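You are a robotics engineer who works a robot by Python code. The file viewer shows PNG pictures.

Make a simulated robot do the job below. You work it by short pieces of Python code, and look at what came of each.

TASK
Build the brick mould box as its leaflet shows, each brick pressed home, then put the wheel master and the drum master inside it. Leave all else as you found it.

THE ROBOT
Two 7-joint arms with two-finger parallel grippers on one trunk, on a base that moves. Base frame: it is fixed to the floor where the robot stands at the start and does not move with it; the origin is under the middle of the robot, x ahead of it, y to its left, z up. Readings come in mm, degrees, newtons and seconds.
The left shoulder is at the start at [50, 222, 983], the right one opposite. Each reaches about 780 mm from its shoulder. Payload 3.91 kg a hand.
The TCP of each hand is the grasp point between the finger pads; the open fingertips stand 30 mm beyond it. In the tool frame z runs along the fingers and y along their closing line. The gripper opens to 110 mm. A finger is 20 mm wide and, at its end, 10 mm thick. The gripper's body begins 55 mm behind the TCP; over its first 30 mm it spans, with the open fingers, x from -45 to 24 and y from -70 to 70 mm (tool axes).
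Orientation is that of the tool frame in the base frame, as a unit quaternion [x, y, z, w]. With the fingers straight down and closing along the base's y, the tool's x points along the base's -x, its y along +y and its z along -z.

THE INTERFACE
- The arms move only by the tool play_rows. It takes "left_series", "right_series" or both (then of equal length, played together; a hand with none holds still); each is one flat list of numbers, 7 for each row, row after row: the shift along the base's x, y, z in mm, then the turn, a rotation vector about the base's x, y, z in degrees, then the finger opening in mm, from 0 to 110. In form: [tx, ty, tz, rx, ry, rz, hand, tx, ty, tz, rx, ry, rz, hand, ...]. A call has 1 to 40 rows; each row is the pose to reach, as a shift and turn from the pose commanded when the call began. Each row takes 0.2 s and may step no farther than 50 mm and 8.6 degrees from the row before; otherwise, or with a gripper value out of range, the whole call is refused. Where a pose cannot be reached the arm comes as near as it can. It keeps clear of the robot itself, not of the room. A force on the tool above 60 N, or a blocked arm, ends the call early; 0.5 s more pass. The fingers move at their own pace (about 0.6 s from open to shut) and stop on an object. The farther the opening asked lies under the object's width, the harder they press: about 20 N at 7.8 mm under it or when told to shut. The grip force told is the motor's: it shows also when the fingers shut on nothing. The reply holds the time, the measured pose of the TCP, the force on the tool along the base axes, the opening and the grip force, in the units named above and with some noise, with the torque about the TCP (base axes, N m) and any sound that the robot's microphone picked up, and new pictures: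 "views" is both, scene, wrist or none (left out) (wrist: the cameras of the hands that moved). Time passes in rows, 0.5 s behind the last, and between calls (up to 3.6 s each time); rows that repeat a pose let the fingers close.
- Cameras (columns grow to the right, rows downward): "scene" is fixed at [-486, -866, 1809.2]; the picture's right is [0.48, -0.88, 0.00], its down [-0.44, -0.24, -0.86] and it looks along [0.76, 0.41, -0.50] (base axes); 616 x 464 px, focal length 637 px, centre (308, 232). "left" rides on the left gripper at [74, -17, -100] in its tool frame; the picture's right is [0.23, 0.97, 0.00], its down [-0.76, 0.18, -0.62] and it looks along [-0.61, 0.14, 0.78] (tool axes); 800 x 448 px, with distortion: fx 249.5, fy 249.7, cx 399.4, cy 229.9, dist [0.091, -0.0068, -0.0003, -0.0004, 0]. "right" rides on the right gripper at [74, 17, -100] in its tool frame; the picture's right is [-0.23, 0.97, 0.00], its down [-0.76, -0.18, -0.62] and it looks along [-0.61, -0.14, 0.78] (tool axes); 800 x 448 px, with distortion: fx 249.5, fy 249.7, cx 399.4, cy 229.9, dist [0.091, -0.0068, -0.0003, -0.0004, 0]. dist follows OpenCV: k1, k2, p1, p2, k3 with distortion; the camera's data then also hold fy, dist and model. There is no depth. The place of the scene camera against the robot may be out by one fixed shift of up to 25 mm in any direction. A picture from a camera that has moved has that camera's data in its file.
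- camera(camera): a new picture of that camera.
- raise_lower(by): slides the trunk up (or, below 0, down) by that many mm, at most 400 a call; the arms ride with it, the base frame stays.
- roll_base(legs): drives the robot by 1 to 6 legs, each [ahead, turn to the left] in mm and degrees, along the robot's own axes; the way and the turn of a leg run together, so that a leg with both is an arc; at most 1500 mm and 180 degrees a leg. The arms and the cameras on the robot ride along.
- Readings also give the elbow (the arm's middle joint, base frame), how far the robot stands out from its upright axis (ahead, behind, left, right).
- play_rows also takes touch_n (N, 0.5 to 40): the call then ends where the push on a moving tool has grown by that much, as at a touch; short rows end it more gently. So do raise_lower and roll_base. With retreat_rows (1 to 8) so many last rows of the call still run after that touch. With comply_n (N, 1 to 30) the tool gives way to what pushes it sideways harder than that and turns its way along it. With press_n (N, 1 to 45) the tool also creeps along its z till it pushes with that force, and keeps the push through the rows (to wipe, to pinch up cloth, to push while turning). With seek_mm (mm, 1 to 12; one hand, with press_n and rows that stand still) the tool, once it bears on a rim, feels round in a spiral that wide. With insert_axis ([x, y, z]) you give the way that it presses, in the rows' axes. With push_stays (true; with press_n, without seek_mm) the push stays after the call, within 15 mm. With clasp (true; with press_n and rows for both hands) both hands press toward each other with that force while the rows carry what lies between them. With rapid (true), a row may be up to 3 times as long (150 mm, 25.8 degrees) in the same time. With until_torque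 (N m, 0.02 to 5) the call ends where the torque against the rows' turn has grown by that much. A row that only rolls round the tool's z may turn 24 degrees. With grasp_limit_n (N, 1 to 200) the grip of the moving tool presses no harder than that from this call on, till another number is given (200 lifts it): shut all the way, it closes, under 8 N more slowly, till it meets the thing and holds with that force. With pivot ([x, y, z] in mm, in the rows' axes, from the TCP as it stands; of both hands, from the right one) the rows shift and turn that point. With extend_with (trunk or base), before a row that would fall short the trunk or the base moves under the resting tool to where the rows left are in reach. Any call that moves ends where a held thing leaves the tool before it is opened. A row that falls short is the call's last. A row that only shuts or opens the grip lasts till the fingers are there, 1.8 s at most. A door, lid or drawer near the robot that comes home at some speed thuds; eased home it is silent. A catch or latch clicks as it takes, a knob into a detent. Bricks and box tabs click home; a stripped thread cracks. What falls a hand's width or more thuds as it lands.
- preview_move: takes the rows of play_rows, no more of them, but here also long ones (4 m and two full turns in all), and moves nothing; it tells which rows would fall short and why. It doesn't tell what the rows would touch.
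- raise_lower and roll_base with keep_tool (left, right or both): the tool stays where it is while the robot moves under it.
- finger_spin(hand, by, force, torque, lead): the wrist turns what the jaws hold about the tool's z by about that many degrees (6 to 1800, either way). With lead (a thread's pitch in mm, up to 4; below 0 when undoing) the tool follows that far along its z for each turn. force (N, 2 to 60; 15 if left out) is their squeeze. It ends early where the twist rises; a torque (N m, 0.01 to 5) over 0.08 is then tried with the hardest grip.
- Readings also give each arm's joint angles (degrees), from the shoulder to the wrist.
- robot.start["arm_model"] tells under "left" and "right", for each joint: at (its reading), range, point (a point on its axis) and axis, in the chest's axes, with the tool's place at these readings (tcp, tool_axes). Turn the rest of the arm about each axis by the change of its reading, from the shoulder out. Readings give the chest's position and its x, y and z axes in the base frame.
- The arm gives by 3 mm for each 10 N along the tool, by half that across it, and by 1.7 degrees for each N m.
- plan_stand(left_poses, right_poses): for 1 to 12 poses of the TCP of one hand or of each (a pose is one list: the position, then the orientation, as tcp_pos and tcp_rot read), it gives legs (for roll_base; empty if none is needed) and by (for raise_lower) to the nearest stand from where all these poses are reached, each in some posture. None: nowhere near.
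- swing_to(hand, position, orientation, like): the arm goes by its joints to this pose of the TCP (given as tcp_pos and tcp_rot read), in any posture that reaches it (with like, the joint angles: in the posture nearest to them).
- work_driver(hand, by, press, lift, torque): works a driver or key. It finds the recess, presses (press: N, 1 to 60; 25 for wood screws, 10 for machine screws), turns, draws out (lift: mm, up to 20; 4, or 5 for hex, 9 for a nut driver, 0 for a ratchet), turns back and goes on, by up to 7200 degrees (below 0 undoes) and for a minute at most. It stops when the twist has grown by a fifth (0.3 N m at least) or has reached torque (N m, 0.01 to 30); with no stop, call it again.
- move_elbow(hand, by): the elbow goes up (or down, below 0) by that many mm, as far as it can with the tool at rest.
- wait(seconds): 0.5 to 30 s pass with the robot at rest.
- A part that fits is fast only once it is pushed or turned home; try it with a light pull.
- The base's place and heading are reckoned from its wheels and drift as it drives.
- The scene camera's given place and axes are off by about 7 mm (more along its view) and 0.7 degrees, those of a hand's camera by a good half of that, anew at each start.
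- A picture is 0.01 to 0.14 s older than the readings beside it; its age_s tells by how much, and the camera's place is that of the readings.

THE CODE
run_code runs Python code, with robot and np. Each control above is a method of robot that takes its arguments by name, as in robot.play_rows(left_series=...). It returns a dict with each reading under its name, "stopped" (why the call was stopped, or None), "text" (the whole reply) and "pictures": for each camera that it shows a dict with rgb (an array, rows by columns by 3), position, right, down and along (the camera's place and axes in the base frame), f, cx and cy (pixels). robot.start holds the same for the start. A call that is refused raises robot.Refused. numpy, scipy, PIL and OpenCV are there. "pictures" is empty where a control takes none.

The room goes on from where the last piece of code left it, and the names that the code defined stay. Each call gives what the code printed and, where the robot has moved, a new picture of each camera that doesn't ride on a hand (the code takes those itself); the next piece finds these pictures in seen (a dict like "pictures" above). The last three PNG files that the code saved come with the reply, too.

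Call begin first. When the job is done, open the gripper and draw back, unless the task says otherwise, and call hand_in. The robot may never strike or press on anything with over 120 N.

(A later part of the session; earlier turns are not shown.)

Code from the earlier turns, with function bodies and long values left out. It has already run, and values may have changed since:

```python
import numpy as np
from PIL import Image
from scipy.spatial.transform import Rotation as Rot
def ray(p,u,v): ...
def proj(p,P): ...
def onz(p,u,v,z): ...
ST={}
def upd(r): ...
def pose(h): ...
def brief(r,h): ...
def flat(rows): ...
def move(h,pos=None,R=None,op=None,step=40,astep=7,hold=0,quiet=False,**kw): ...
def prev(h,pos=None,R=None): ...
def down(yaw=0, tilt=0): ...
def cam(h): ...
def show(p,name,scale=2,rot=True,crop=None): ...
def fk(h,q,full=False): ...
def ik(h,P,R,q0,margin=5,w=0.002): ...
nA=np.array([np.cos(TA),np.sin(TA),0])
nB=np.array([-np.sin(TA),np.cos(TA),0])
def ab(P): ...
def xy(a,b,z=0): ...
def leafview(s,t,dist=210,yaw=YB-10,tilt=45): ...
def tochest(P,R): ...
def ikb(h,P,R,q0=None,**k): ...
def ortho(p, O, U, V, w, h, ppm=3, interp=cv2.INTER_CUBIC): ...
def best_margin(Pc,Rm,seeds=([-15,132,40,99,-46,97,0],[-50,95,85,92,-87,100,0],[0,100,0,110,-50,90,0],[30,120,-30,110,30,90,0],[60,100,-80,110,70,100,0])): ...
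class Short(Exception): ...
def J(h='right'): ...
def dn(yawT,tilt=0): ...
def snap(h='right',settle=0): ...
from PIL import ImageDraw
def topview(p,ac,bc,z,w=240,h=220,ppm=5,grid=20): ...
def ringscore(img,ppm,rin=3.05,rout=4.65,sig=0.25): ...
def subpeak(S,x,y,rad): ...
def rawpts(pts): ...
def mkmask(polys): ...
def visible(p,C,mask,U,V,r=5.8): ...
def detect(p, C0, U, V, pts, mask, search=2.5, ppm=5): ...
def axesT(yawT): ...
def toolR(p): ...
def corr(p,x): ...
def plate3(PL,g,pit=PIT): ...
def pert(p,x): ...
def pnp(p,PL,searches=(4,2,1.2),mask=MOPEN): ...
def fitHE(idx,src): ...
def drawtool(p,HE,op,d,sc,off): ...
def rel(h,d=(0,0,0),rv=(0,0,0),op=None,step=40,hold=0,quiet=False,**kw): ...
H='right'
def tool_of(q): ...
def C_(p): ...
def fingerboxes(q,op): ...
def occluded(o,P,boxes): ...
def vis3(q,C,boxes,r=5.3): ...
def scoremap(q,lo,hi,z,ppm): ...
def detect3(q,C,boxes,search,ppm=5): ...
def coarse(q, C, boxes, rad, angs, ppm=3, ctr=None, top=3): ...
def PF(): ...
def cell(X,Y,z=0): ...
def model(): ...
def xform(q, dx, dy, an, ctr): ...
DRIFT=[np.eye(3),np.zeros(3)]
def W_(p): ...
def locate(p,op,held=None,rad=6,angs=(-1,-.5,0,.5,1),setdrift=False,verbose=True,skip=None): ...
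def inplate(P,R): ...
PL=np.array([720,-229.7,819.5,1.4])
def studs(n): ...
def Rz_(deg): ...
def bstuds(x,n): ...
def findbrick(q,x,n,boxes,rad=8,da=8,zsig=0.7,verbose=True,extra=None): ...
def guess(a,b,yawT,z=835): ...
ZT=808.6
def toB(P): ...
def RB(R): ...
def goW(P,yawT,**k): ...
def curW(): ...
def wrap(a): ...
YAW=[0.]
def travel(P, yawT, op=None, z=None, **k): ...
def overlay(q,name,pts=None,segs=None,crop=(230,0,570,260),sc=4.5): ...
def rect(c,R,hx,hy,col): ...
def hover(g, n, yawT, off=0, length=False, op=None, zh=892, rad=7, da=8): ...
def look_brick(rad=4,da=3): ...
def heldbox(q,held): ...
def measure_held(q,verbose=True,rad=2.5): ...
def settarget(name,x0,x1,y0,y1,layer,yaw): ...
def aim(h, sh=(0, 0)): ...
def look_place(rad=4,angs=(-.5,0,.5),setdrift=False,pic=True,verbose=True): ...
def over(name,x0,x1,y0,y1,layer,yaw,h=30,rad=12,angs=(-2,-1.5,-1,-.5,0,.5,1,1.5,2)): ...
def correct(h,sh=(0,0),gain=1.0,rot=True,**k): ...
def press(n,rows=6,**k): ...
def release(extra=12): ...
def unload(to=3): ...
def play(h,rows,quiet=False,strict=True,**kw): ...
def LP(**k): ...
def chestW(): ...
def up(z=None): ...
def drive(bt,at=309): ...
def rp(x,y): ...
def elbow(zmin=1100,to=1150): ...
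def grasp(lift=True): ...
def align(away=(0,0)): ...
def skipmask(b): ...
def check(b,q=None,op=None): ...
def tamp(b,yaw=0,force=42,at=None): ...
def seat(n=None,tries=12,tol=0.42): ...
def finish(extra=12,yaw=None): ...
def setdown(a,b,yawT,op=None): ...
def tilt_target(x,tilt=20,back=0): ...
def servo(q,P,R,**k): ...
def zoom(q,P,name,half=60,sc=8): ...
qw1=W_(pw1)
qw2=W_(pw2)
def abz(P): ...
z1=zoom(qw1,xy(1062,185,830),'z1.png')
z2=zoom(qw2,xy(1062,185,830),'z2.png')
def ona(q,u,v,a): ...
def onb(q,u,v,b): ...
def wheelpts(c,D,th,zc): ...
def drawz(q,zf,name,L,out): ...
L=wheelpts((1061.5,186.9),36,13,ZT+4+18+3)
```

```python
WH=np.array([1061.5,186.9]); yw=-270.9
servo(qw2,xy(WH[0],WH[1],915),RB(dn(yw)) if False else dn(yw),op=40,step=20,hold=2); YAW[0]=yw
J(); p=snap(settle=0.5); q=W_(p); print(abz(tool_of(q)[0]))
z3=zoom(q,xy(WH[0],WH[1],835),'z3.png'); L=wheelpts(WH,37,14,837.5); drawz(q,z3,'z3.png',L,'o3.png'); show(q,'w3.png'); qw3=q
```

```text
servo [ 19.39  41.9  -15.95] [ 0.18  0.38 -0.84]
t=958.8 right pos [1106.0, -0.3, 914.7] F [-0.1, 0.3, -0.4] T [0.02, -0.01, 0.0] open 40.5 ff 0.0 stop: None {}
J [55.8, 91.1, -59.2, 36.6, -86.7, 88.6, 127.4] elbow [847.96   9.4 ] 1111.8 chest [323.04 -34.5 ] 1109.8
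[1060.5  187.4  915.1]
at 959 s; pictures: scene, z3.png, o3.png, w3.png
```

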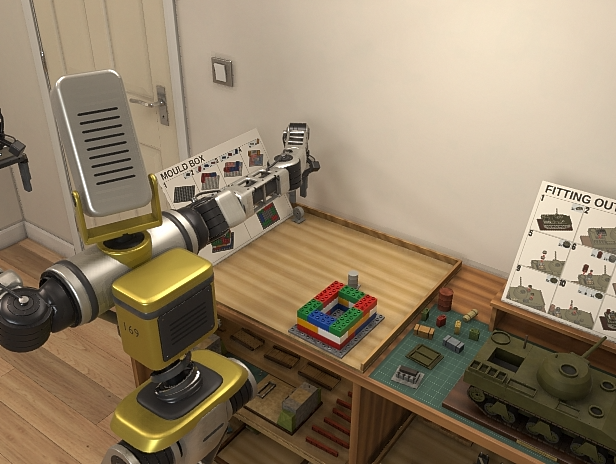

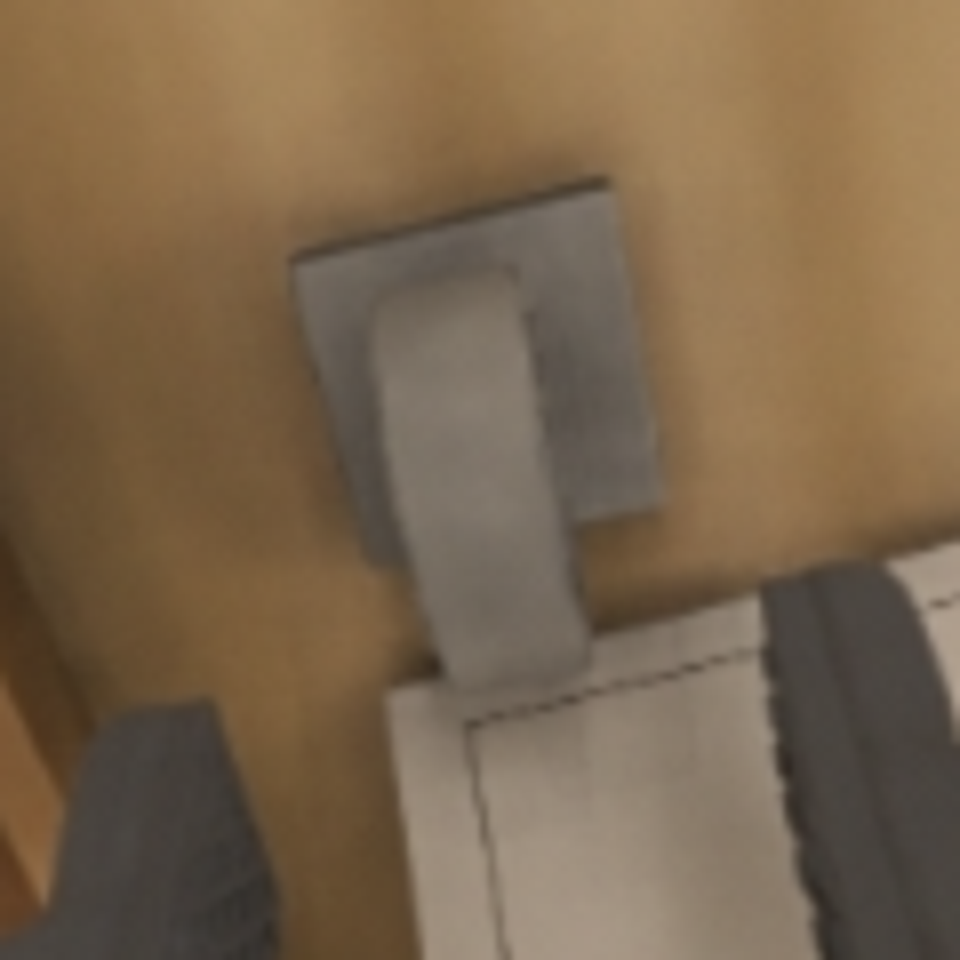

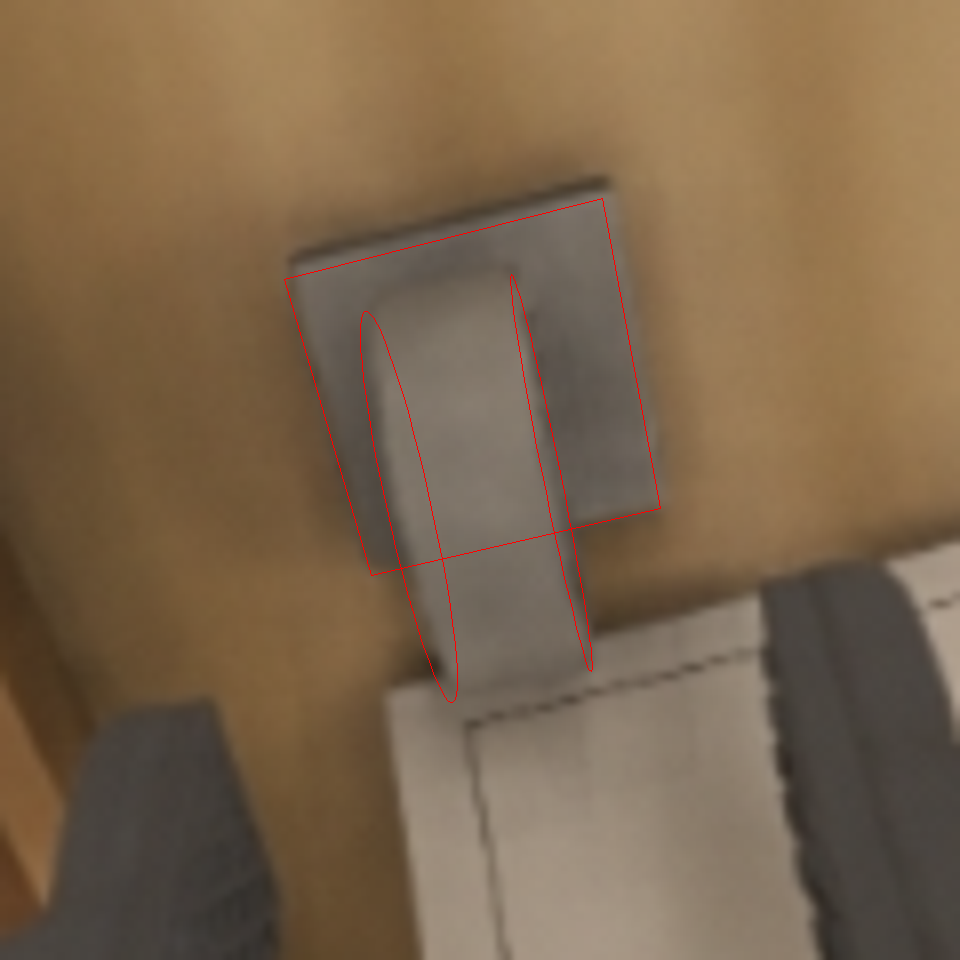

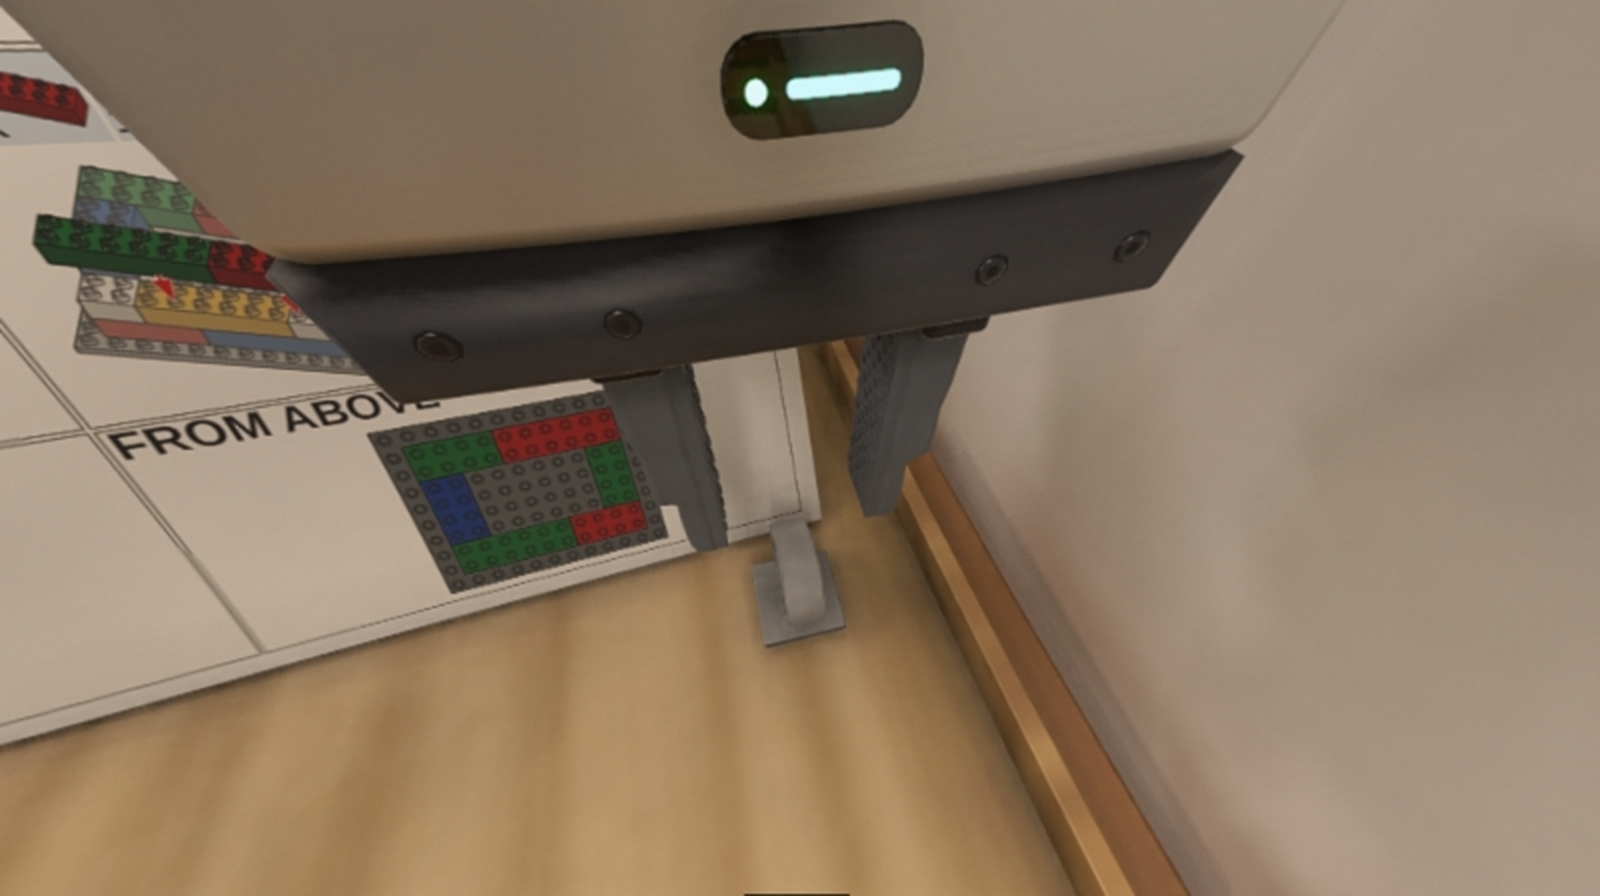

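```python
WH=np.array([1060.9,186.3])
servo(qw3,xy(WH[0],WH[1],915),dn(yw),op=34,hold=1)
r=rel(H,(0,0,-45),op=34,step=5,hold=2,touch_n=4); print(r['stopped'])
p=snap(settle=0.5); q=W_(p); print(abz(tool_of(q)[0])); show(q,'w4.png'); qw4=q; J()
```

```text
servo [ 0.18 -1.2  -0.1 ] [-0.09 -0.22 -0.29]
t=959.8 right pos [1107.2, -2.2, 916.6] F [0.3, 0.2, 0.6] T [0.01, -0.02, 0.0] open 34.1 ff 0.0 stop: None {}
t=962.2 right pos [1108.7, -3.1, 870.3] F [-0.5, 0.1, -1.1] T [0.04, -0.02, 0.01] open 34.1 ff 0.1 stop: None {}
None
[1063.1  185.2  869.7]
J [49.3, 89.2, -65.2, 34.0, -76.8, 80.8, 125.9] elbow [843.63  17.39] 1104.2 chest [323.12 -34.39] 1109.8
at 963 s; pictures: scene, w4.png
```

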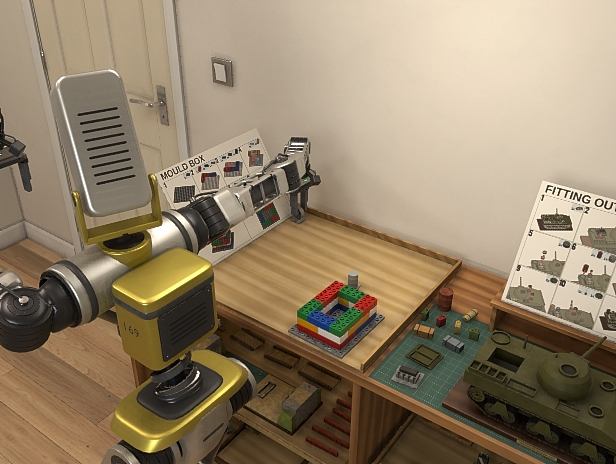

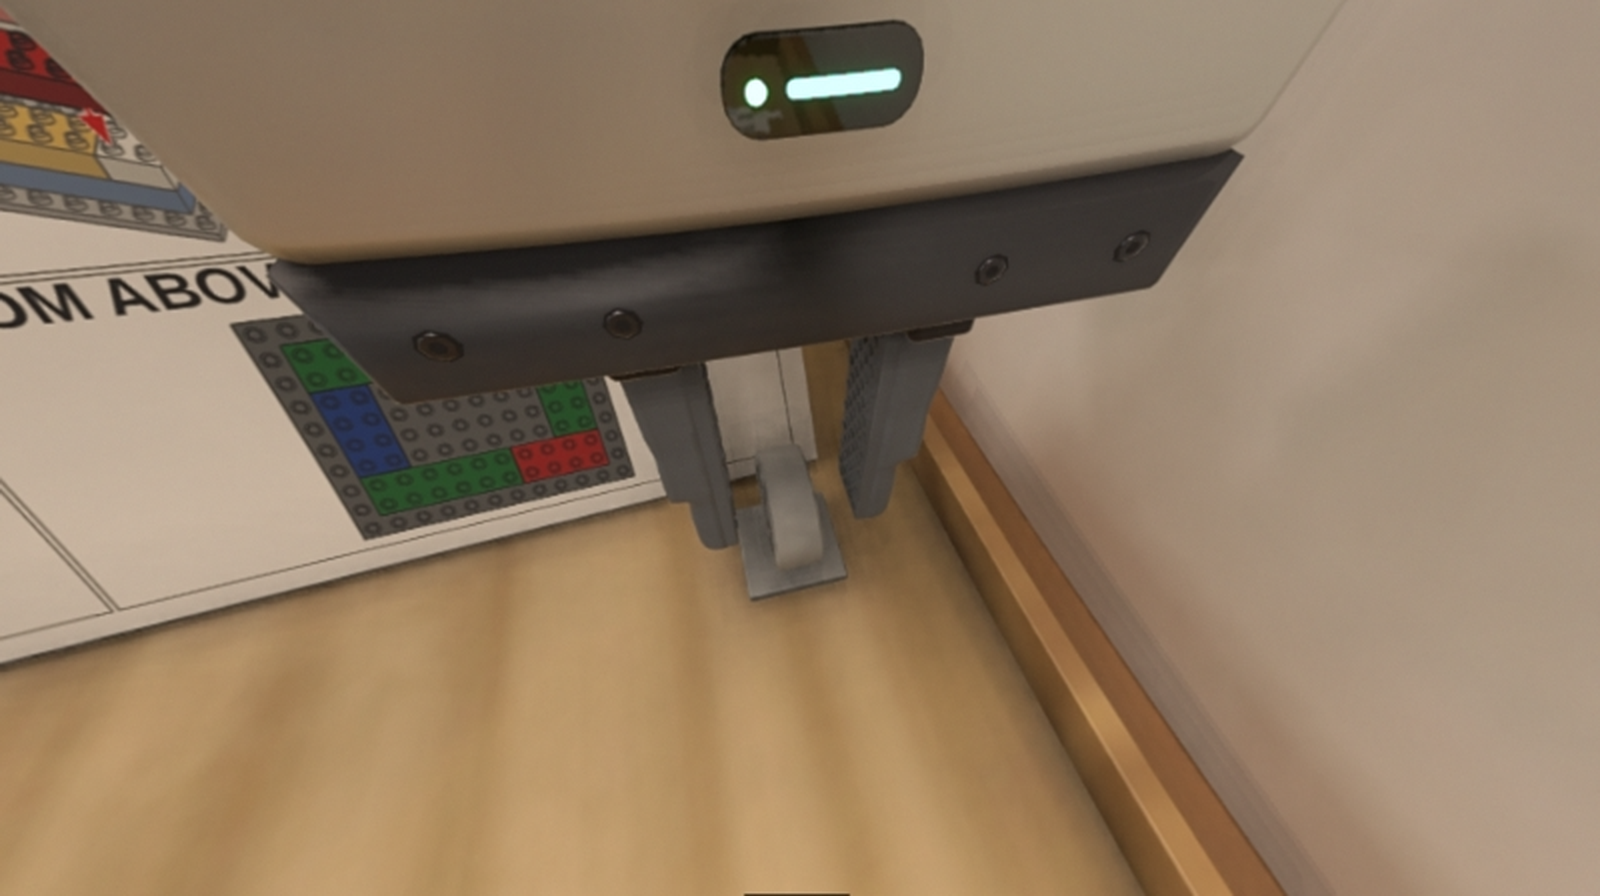

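```python
servo(qw4,xy(WH[0]+0.5,WH[1]-0.3,869.5),dn(yw),op=34,hold=1)
q=W_(snap(settle=0.5)); print(abz(tool_of(q)[0]))
r=rel(H,(0,0,0),op=0,hold=4,grasp_limit_n=15)
qg=W_(snap(settle=0.5)); print(abz(tool_of(qg)[0]))
r=rel(H,(0,0,25),op=0,step=6,hold=1)
q=W_(snap(settle=0.5)); print(abz(tool_of(q)[0])); show(q,'w5.png'); qw5=q
a=np.hstack([qg['rgb'][200:330,340:470],q['rgb'][200:330,340:470]][::1]); a=np.hstack([x['rgb'][::-1,::-1][190:330,330:470] for x in(qg,q)])
Image.fromarray(a).resize((a.shape[1]*5,a.shape[0]*5),Image.BICUBIC).save('cmp.png')
```

```text
servo [-1.52  1.1  -0.17] [-0.12 -0.18  0.11]
t=963.2 right pos [1106.3, -2.1, 868.5] F [-0.1, 0.8, 0.0] T [-0.01, -0.04, 0.0] open 34.1 ff 0.1 stop: None {}
[1060.5  186.1  868.3]
t=965.5 right pos [1106.3, -1.8, 868.5] F [-0.3, -0.5, 0.3] T [0.02, 0.03, 0.03] open 13.4 ff 13.0 stop: None {}
[1060.5  186.2  868.3]
t=967.4 right pos [1107.6, -2.0, 895.0] F [-0.7, -0.5, -0.2] T [0.02, -0.04, 0.0] open 13.4 ff 12.9 stop: None {}
[1062.4  186.7  894.1]
at 968 s; pictures: scene, w5.png, cmp.png
```

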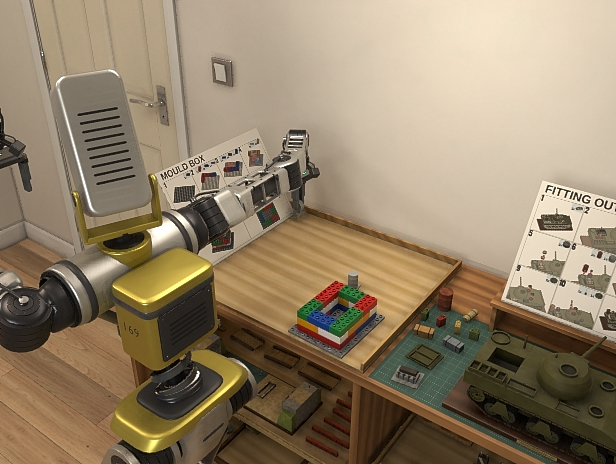

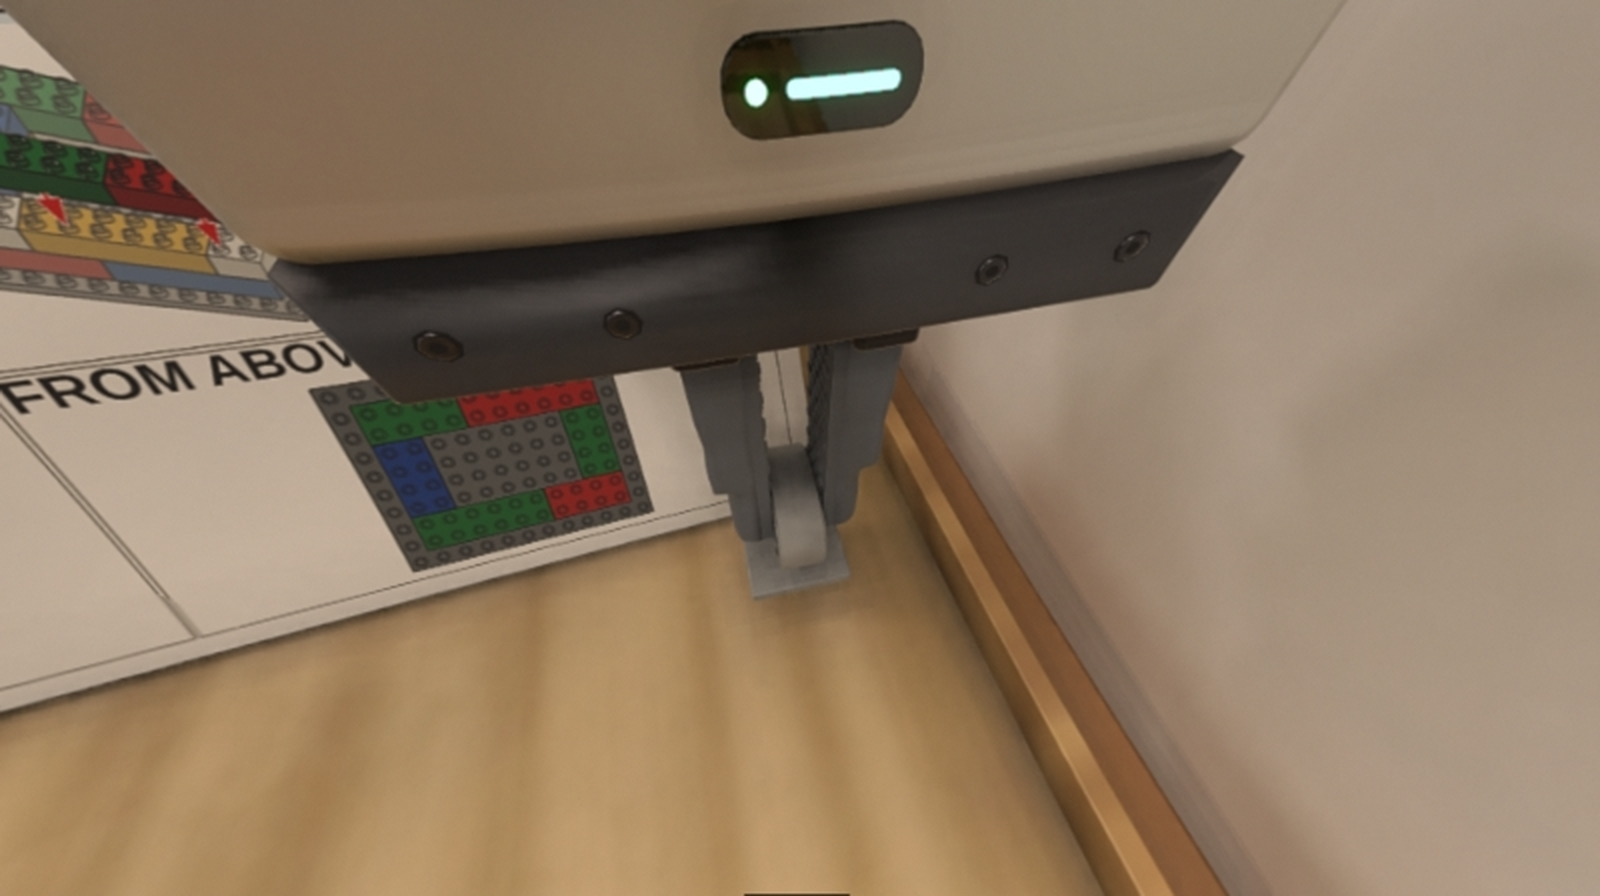

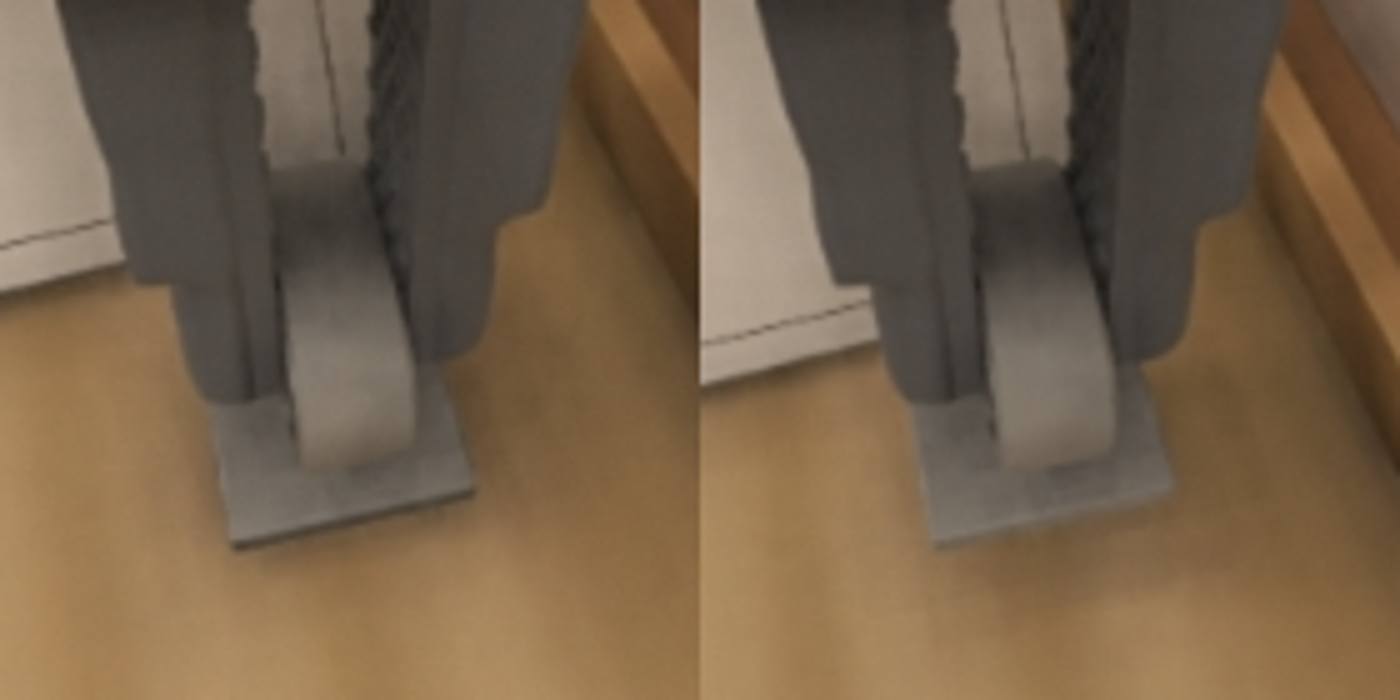

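```python
HW=868.3-ZT
goW(xy(1045,150,975),yw,op=0,step=25); J()
travel(xy(850,40,975),yw,op=0,z=975)
travel(xy(850,40,975),0,op=0,z=975)
q=W_(snap(settle=0.5)); show(q,'w6.png'); print(ST['right_opening'] if 'right_opening' in ST else [k for k in ST.keys()])
```

```text
t=969.1 right pos [1082.0, -34.7, 974.9] F [0.1, -0.3, -0.2] T [-0.01, 0.01, 0.02] open 13.4 ff 12.1 stop: None {}
J [52.5, 105.5, -58.6, 53.0, -79.5, 91.1, 132.6] elbow [836.77 -49.98] 1153.9 chest [323.11 -35.  ] 1106.6
t=971.3 right pos [870.6, -102.7, 975.0] F [0.1, 0.4, 0.2] T [0.03, 0.02, 0.01] open 12.9 ff 12.7 stop: None {}
J [69.9, 146.7, -76.9, 118.2, -74.5, 83.6, 154.6] elbow [ 716.41 -224.05] 1190.7 chest [323.   -34.91] 1107.1
t=980.8 right pos [871.6, -105.2, 976.9] F [-0.1, -0.6, -0.3] T [0.01, 0.02, -0.03] open 12.9 ff 12.7 stop: None {}
J [89.7, 142.9, -77.0, 117.8, -83.6, 101.1, -113.1] elbow [ 730.44 -226.96] 1106.8 chest [323.21 -34.28] 1103.2
12.9
at 981 s; pictures: scene, w6.png
```

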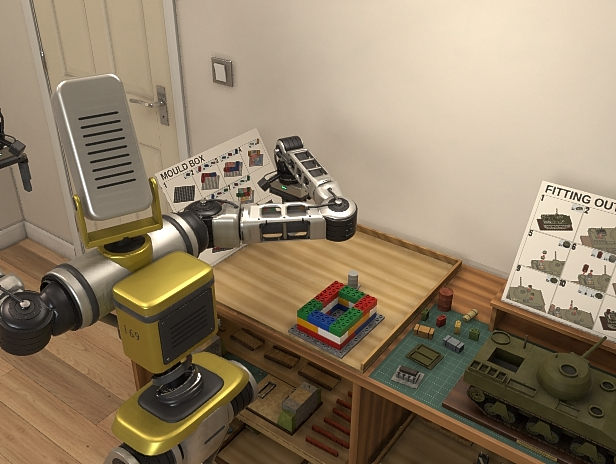

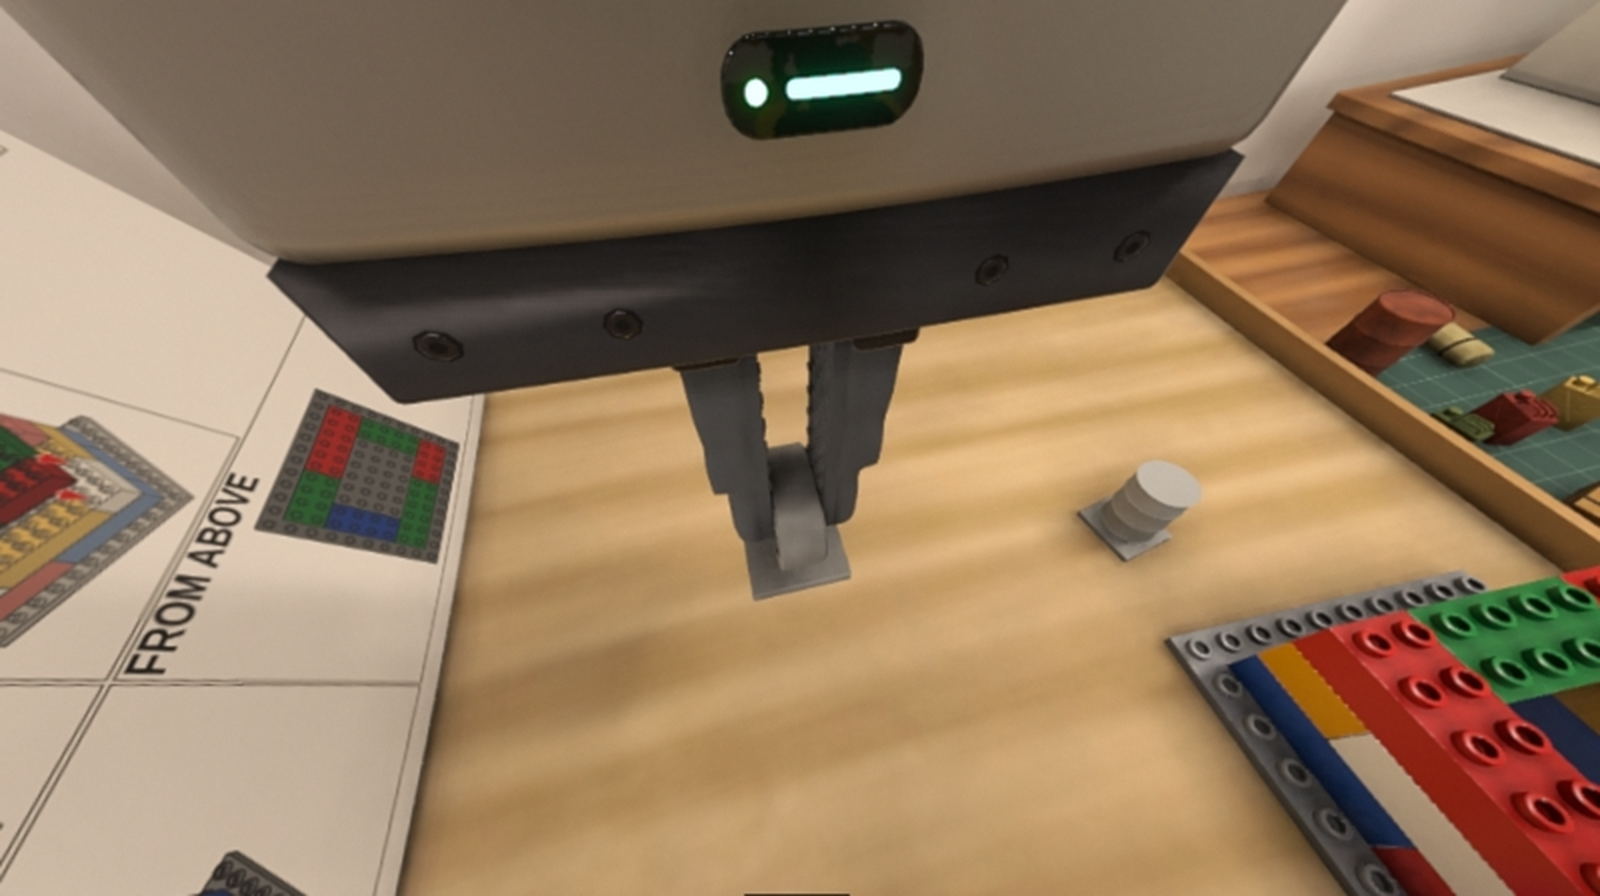

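```python
travel(xy(760,130,985),0,op=0,z=975)
drive(-330,at=313); J(); print(abz(curW()[0]))
travel(xy(740,30,985),0,op=0,z=975)
drive(-600,at=311); J(); print(abz(curW()[0]))
p=snap(settle=0.5); show(W_(p),'w7.png')
```

```text
t=983.3 right pos [802.4, 3.8, 985.2] F [0.4, 0.3, -0.3] T [0.0, -0.02, -0.01] open 12.9 ff 12.6 stop: None {}
J [84.8, 128.1, -72.0, 131.4, -78.3, 98.3, -84.3] elbow [ 783.88 -173.06] 1130.4 chest [321.73 -35.29] 1108.5
drove [[-283.2972319582295, 0]] None (array([ 304.19, -327.94]), np.float64(91.08118727444327))
J [84.8, 128.2, -72.0, 131.4, -78.3, 98.3, -84.3] elbow [ 771.54 -451.86] 1132.1 chest [ 308.85 -316.69] 1108.7
[ 766.3 -151.9  985.5]
t=988.7 right pos [761.3, -90.0, 985.8] F [-1.0, 0.9, 0.3] T [-0.01, -0.01, -0.02] open 12.9 ff 11.9 stop: None {}
J [76.9, 88.1, -63.7, 107.7, -86.3, 102.8, -68.9] elbow [ 830.73 -261.69] 1110.9 chest [ 310.27 -315.28] 1108.6
drove [[-273.14066769883726, 0]] None (array([ 312.25, -604.35]), np.float64(91.08785488215558))
J [76.9, 88.1, -63.7, 107.7, -86.3, 102.8, -68.9] elbow [ 820.71 -533.91] 1112.4 chest [ 299.59 -592.94] 1107.2
[ 748.5 -245.   984.5]
at 992 s; pictures: scene, w7.png
```

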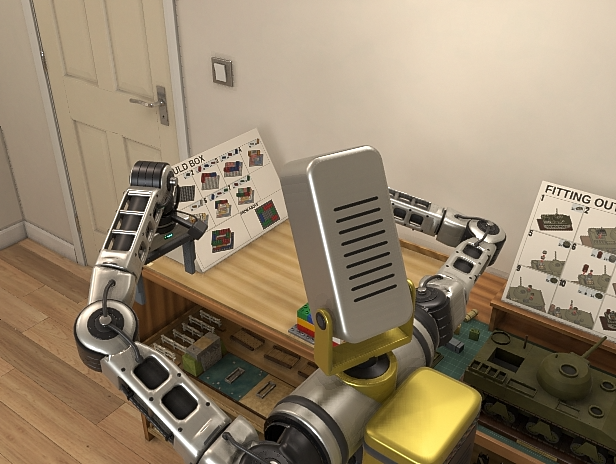

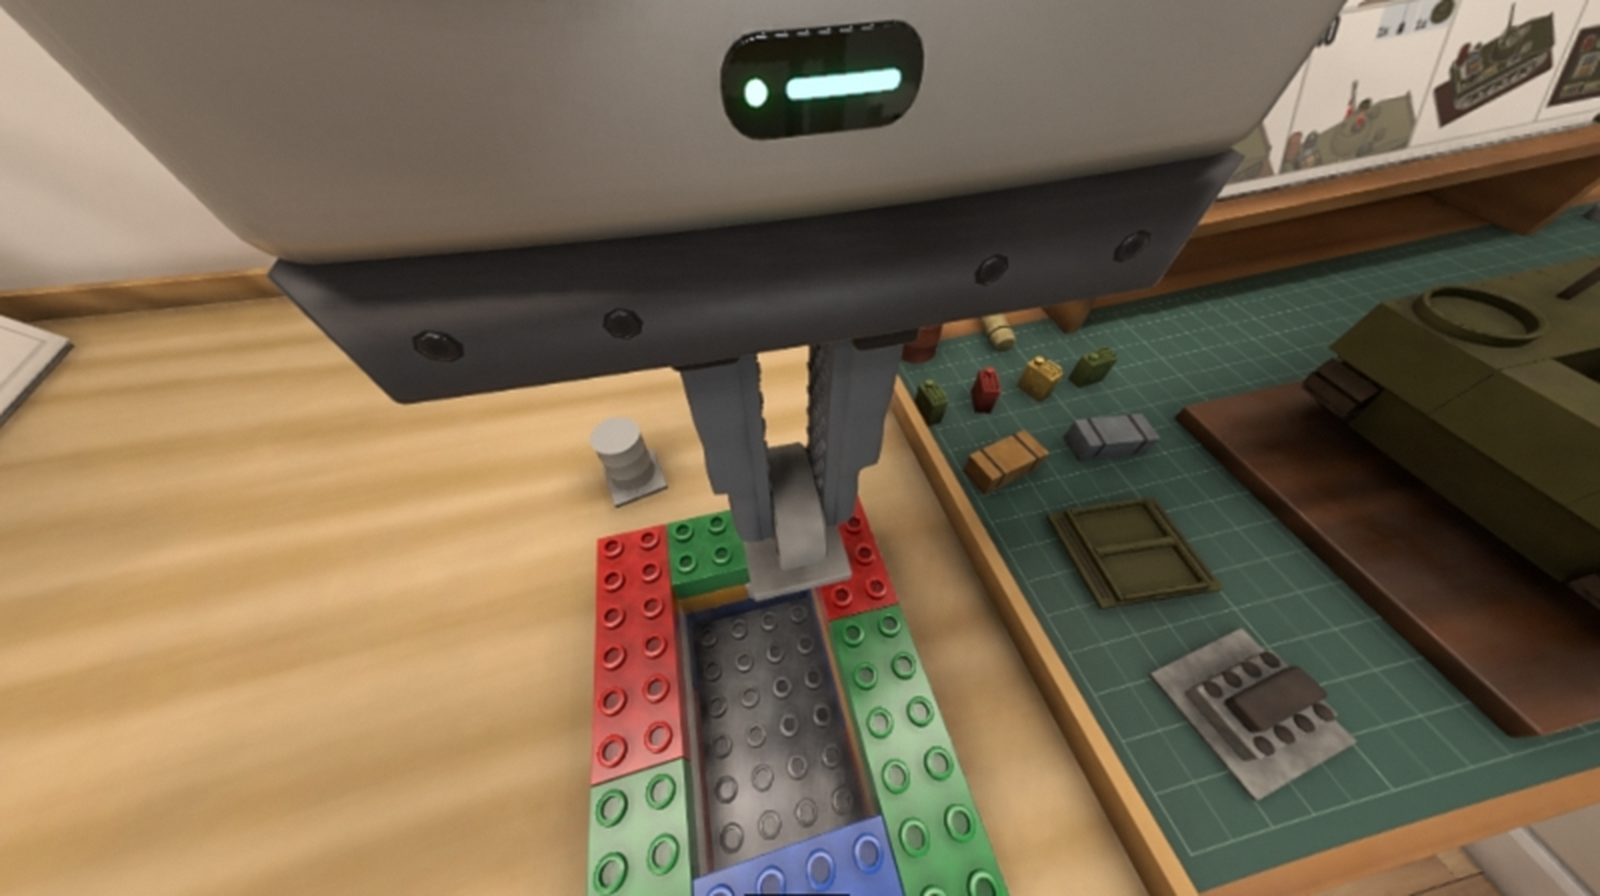

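```python
q=locate(p,12.9,rad=14,angs=(-2,-1.5,-1,-.5,0,.5,1,1.5,2),setdrift=True)
print(abz(tool_of(q)[0]),PL)
Pw=cell(7.5,5,0); Pw[2]=955
servo(q,Pw,dn(PL[3]),op=0,step=20,hold=2); YAW[0]=PL[3]
p=snap(settle=0.5); q=locate(p,12.9,setdrift=True); Pt,Rt=tool_of(q); O,R=PF(); print(R.T@(Pt-O)); qw8=q
def footcheck(q,h,name,zf=None):
    Pt,Rt=tool_of(q); im=Image.fromarray(q['rgb']).resize((1600,896),Image.LANCZOS); d=ImageDraw.Draw(im)
    F=np.array([Pt+Rt@np.array([i*17,j*17,h-3]) for i,j in[(-1,-1),(1,-1),(1,1),(-1,1),(-1,-1)]])
    d.line([tuple(x) for x in (proj(q,F)+.5)*2],fill=(255,255,0))
    C=np.array([cell(X,Y,57.6) for X,Y in[(3,3),(9,3),(9,7),(3,7),(3,3)]]); C=np.vstack([np.linspace(C[i],C[i+1],10) for i in range(4)])
    d.line([tuple(x) for x in (proj(q,C)+.5)*2],fill=(255,0,255))
    im.rotate(180).save(name)
footcheck(q,HW,'w8.png')
```

```text
plate: coarse [(0.0, 3.0, -0.5, 2.72), (-1.67, -12.67, -0.5, 2.09)] n 55 med 0.12 bad 2
drift [-6.87 14.06  0.27] 3.93
[ 748.8 -249.1  984.7] [ 720.  -229.7  819.5    1.4]
servo [ -0.67  20.56 -29.73] [-0.08 -0.04  1.1 ]
t=993.3 right pos [712.6, -342.4, 955.1] F [0.1, -0.3, -0.7] T [0.01, 0.01, -0.02] open 12.9 ff 12.5 stop: None {}
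plate: coarse [(-0.33, -1.0, 0.0, 3.24), (-1.67, 6.0, 0.0, 1.24)] n 57 med 0.08 bad 5
drift [-8.08 14.81  0.34] 3.87
[ 23.89   0.29 140.15]
at 994 s; pictures: scene, w8.png
```

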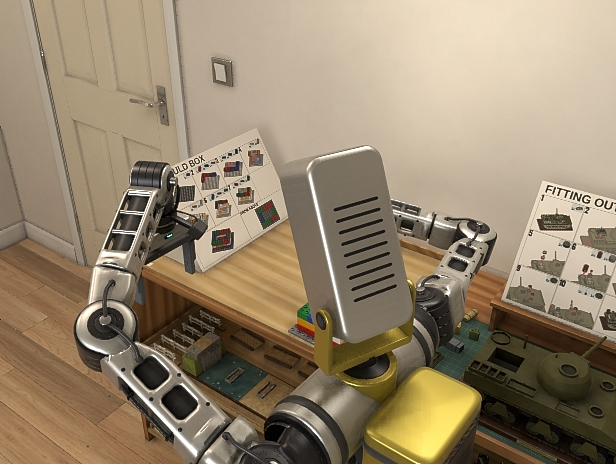

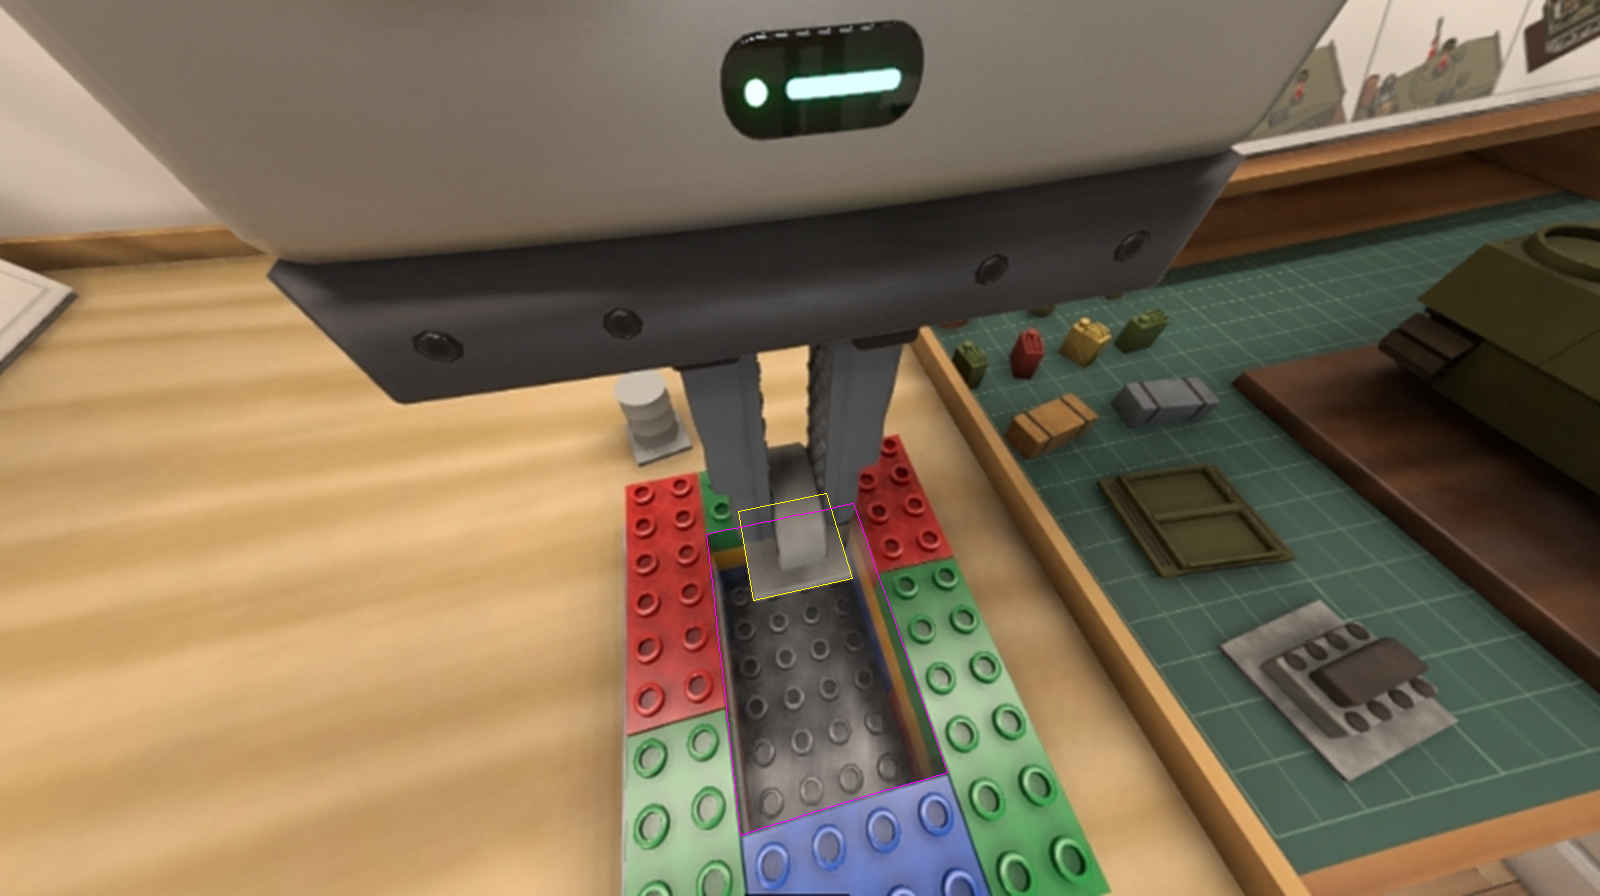

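```python
r=rel(H,(0,0,-66),op=0,step=5,hold=2,touch_n=3); print(r['stopped'])
p=snap(settle=0.5); q=locate(p,12.9,rad=3); Pt,Rt=tool_of(q); print(R.T@(Pt-O), (Rot.from_matrix(Rt)*dn(PL[3]).inv()).as_rotvec(degrees=True)); qw9=q
footcheck(q,HW,'w9.png')
```

```text
t=997.2 right pos [712.4, -344.9, 891.3] F [-0.4, -0.5, 0.1] T [0.0, -0.01, -0.01] open 12.9 ff 11.9 stop: None {}
None
plate: coarse [(0.33, -0.33, 0.0, 3.49), (-3.0, -3.0, -1.0, -9.0)] n 47 med 0.09 bad 1
[23.53 -0.86 75.36] [-0.15  0.2  -0.28]
at 998 s; pictures: scene, w9.png
```

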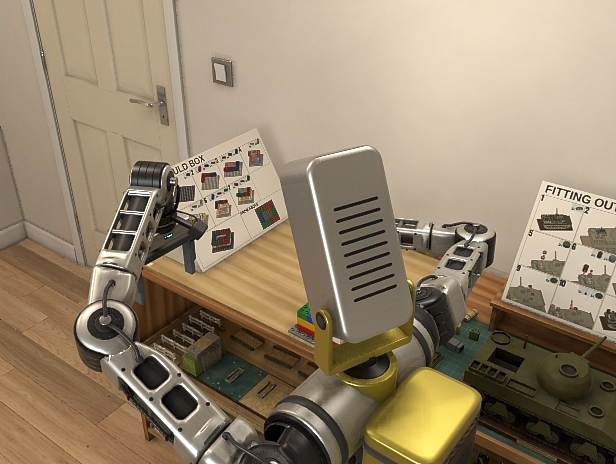

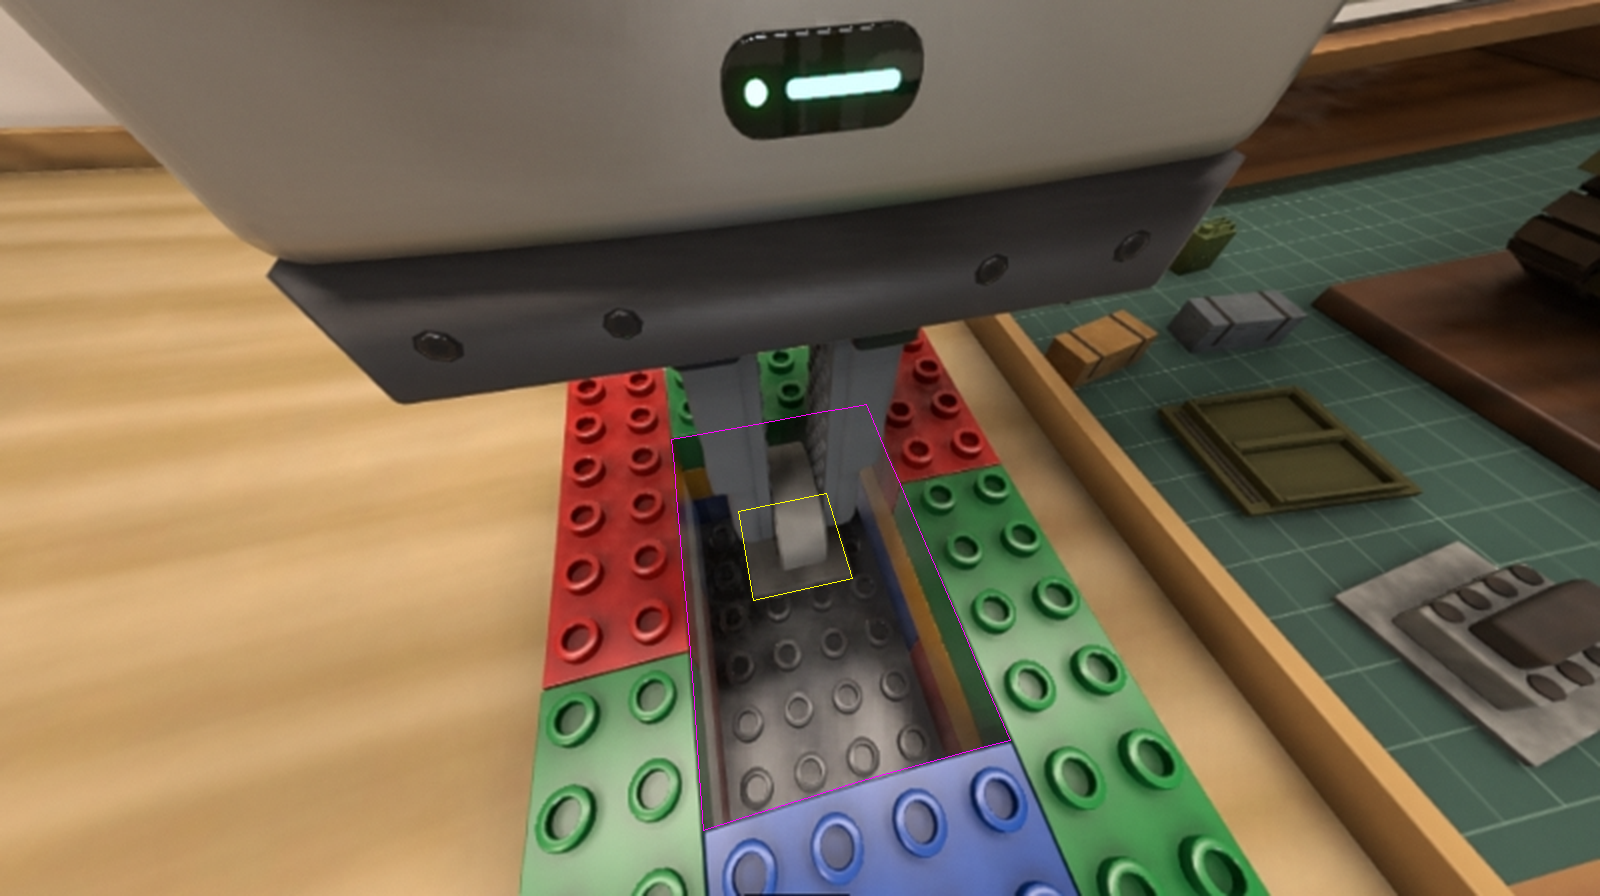

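```python
d=DRIFT[0].T@(R@np.array([0,0.5,-14.0]))
r=rel(H,d,op=0,step=0.8,hold=2,touch_n=2); print(r['stopped'])
r=upd(robot.wait(seconds=0.7)); brief(r,H)
p=snap(); q=locate(p,12.9,rad=3); Pt,Rt=tool_of(q); print(R.T@(Pt-O))
footcheck(q,HW,'w10.png')
```

```text
t=1001.4 right pos [713.6, -341.4, 880.3] F [0.0, 0.5, -0.3] T [-0.01, 0.02, 0.04] open 12.9 ff 12.3 stop: stopped in row 16 (right hand): the force on the tool changed by as much as was asked; the commanded pose now lies on the row's line, as far along as the tool got {}
stopped in row 16 (right hand): the force on the tool changed by as much as was asked; the commanded pose now lies on the row's line, as far along as the tool got
t=1002.1 right pos [712.5, -341.3, 880.6] F [-0.6, 0.1, -0.3] T [0.02, -0.03, 0.03] open 12.9 ff 11.7 stop: None {}
plate: coarse [(0.0, 0.67, 0.0, 4.0), (-3.0, -3.0, -1.0, -9.0)] n 41 med 0.10 bad 1
[23.57  1.38 64.66]
at 1002 s; pictures: scene, w10.png
```

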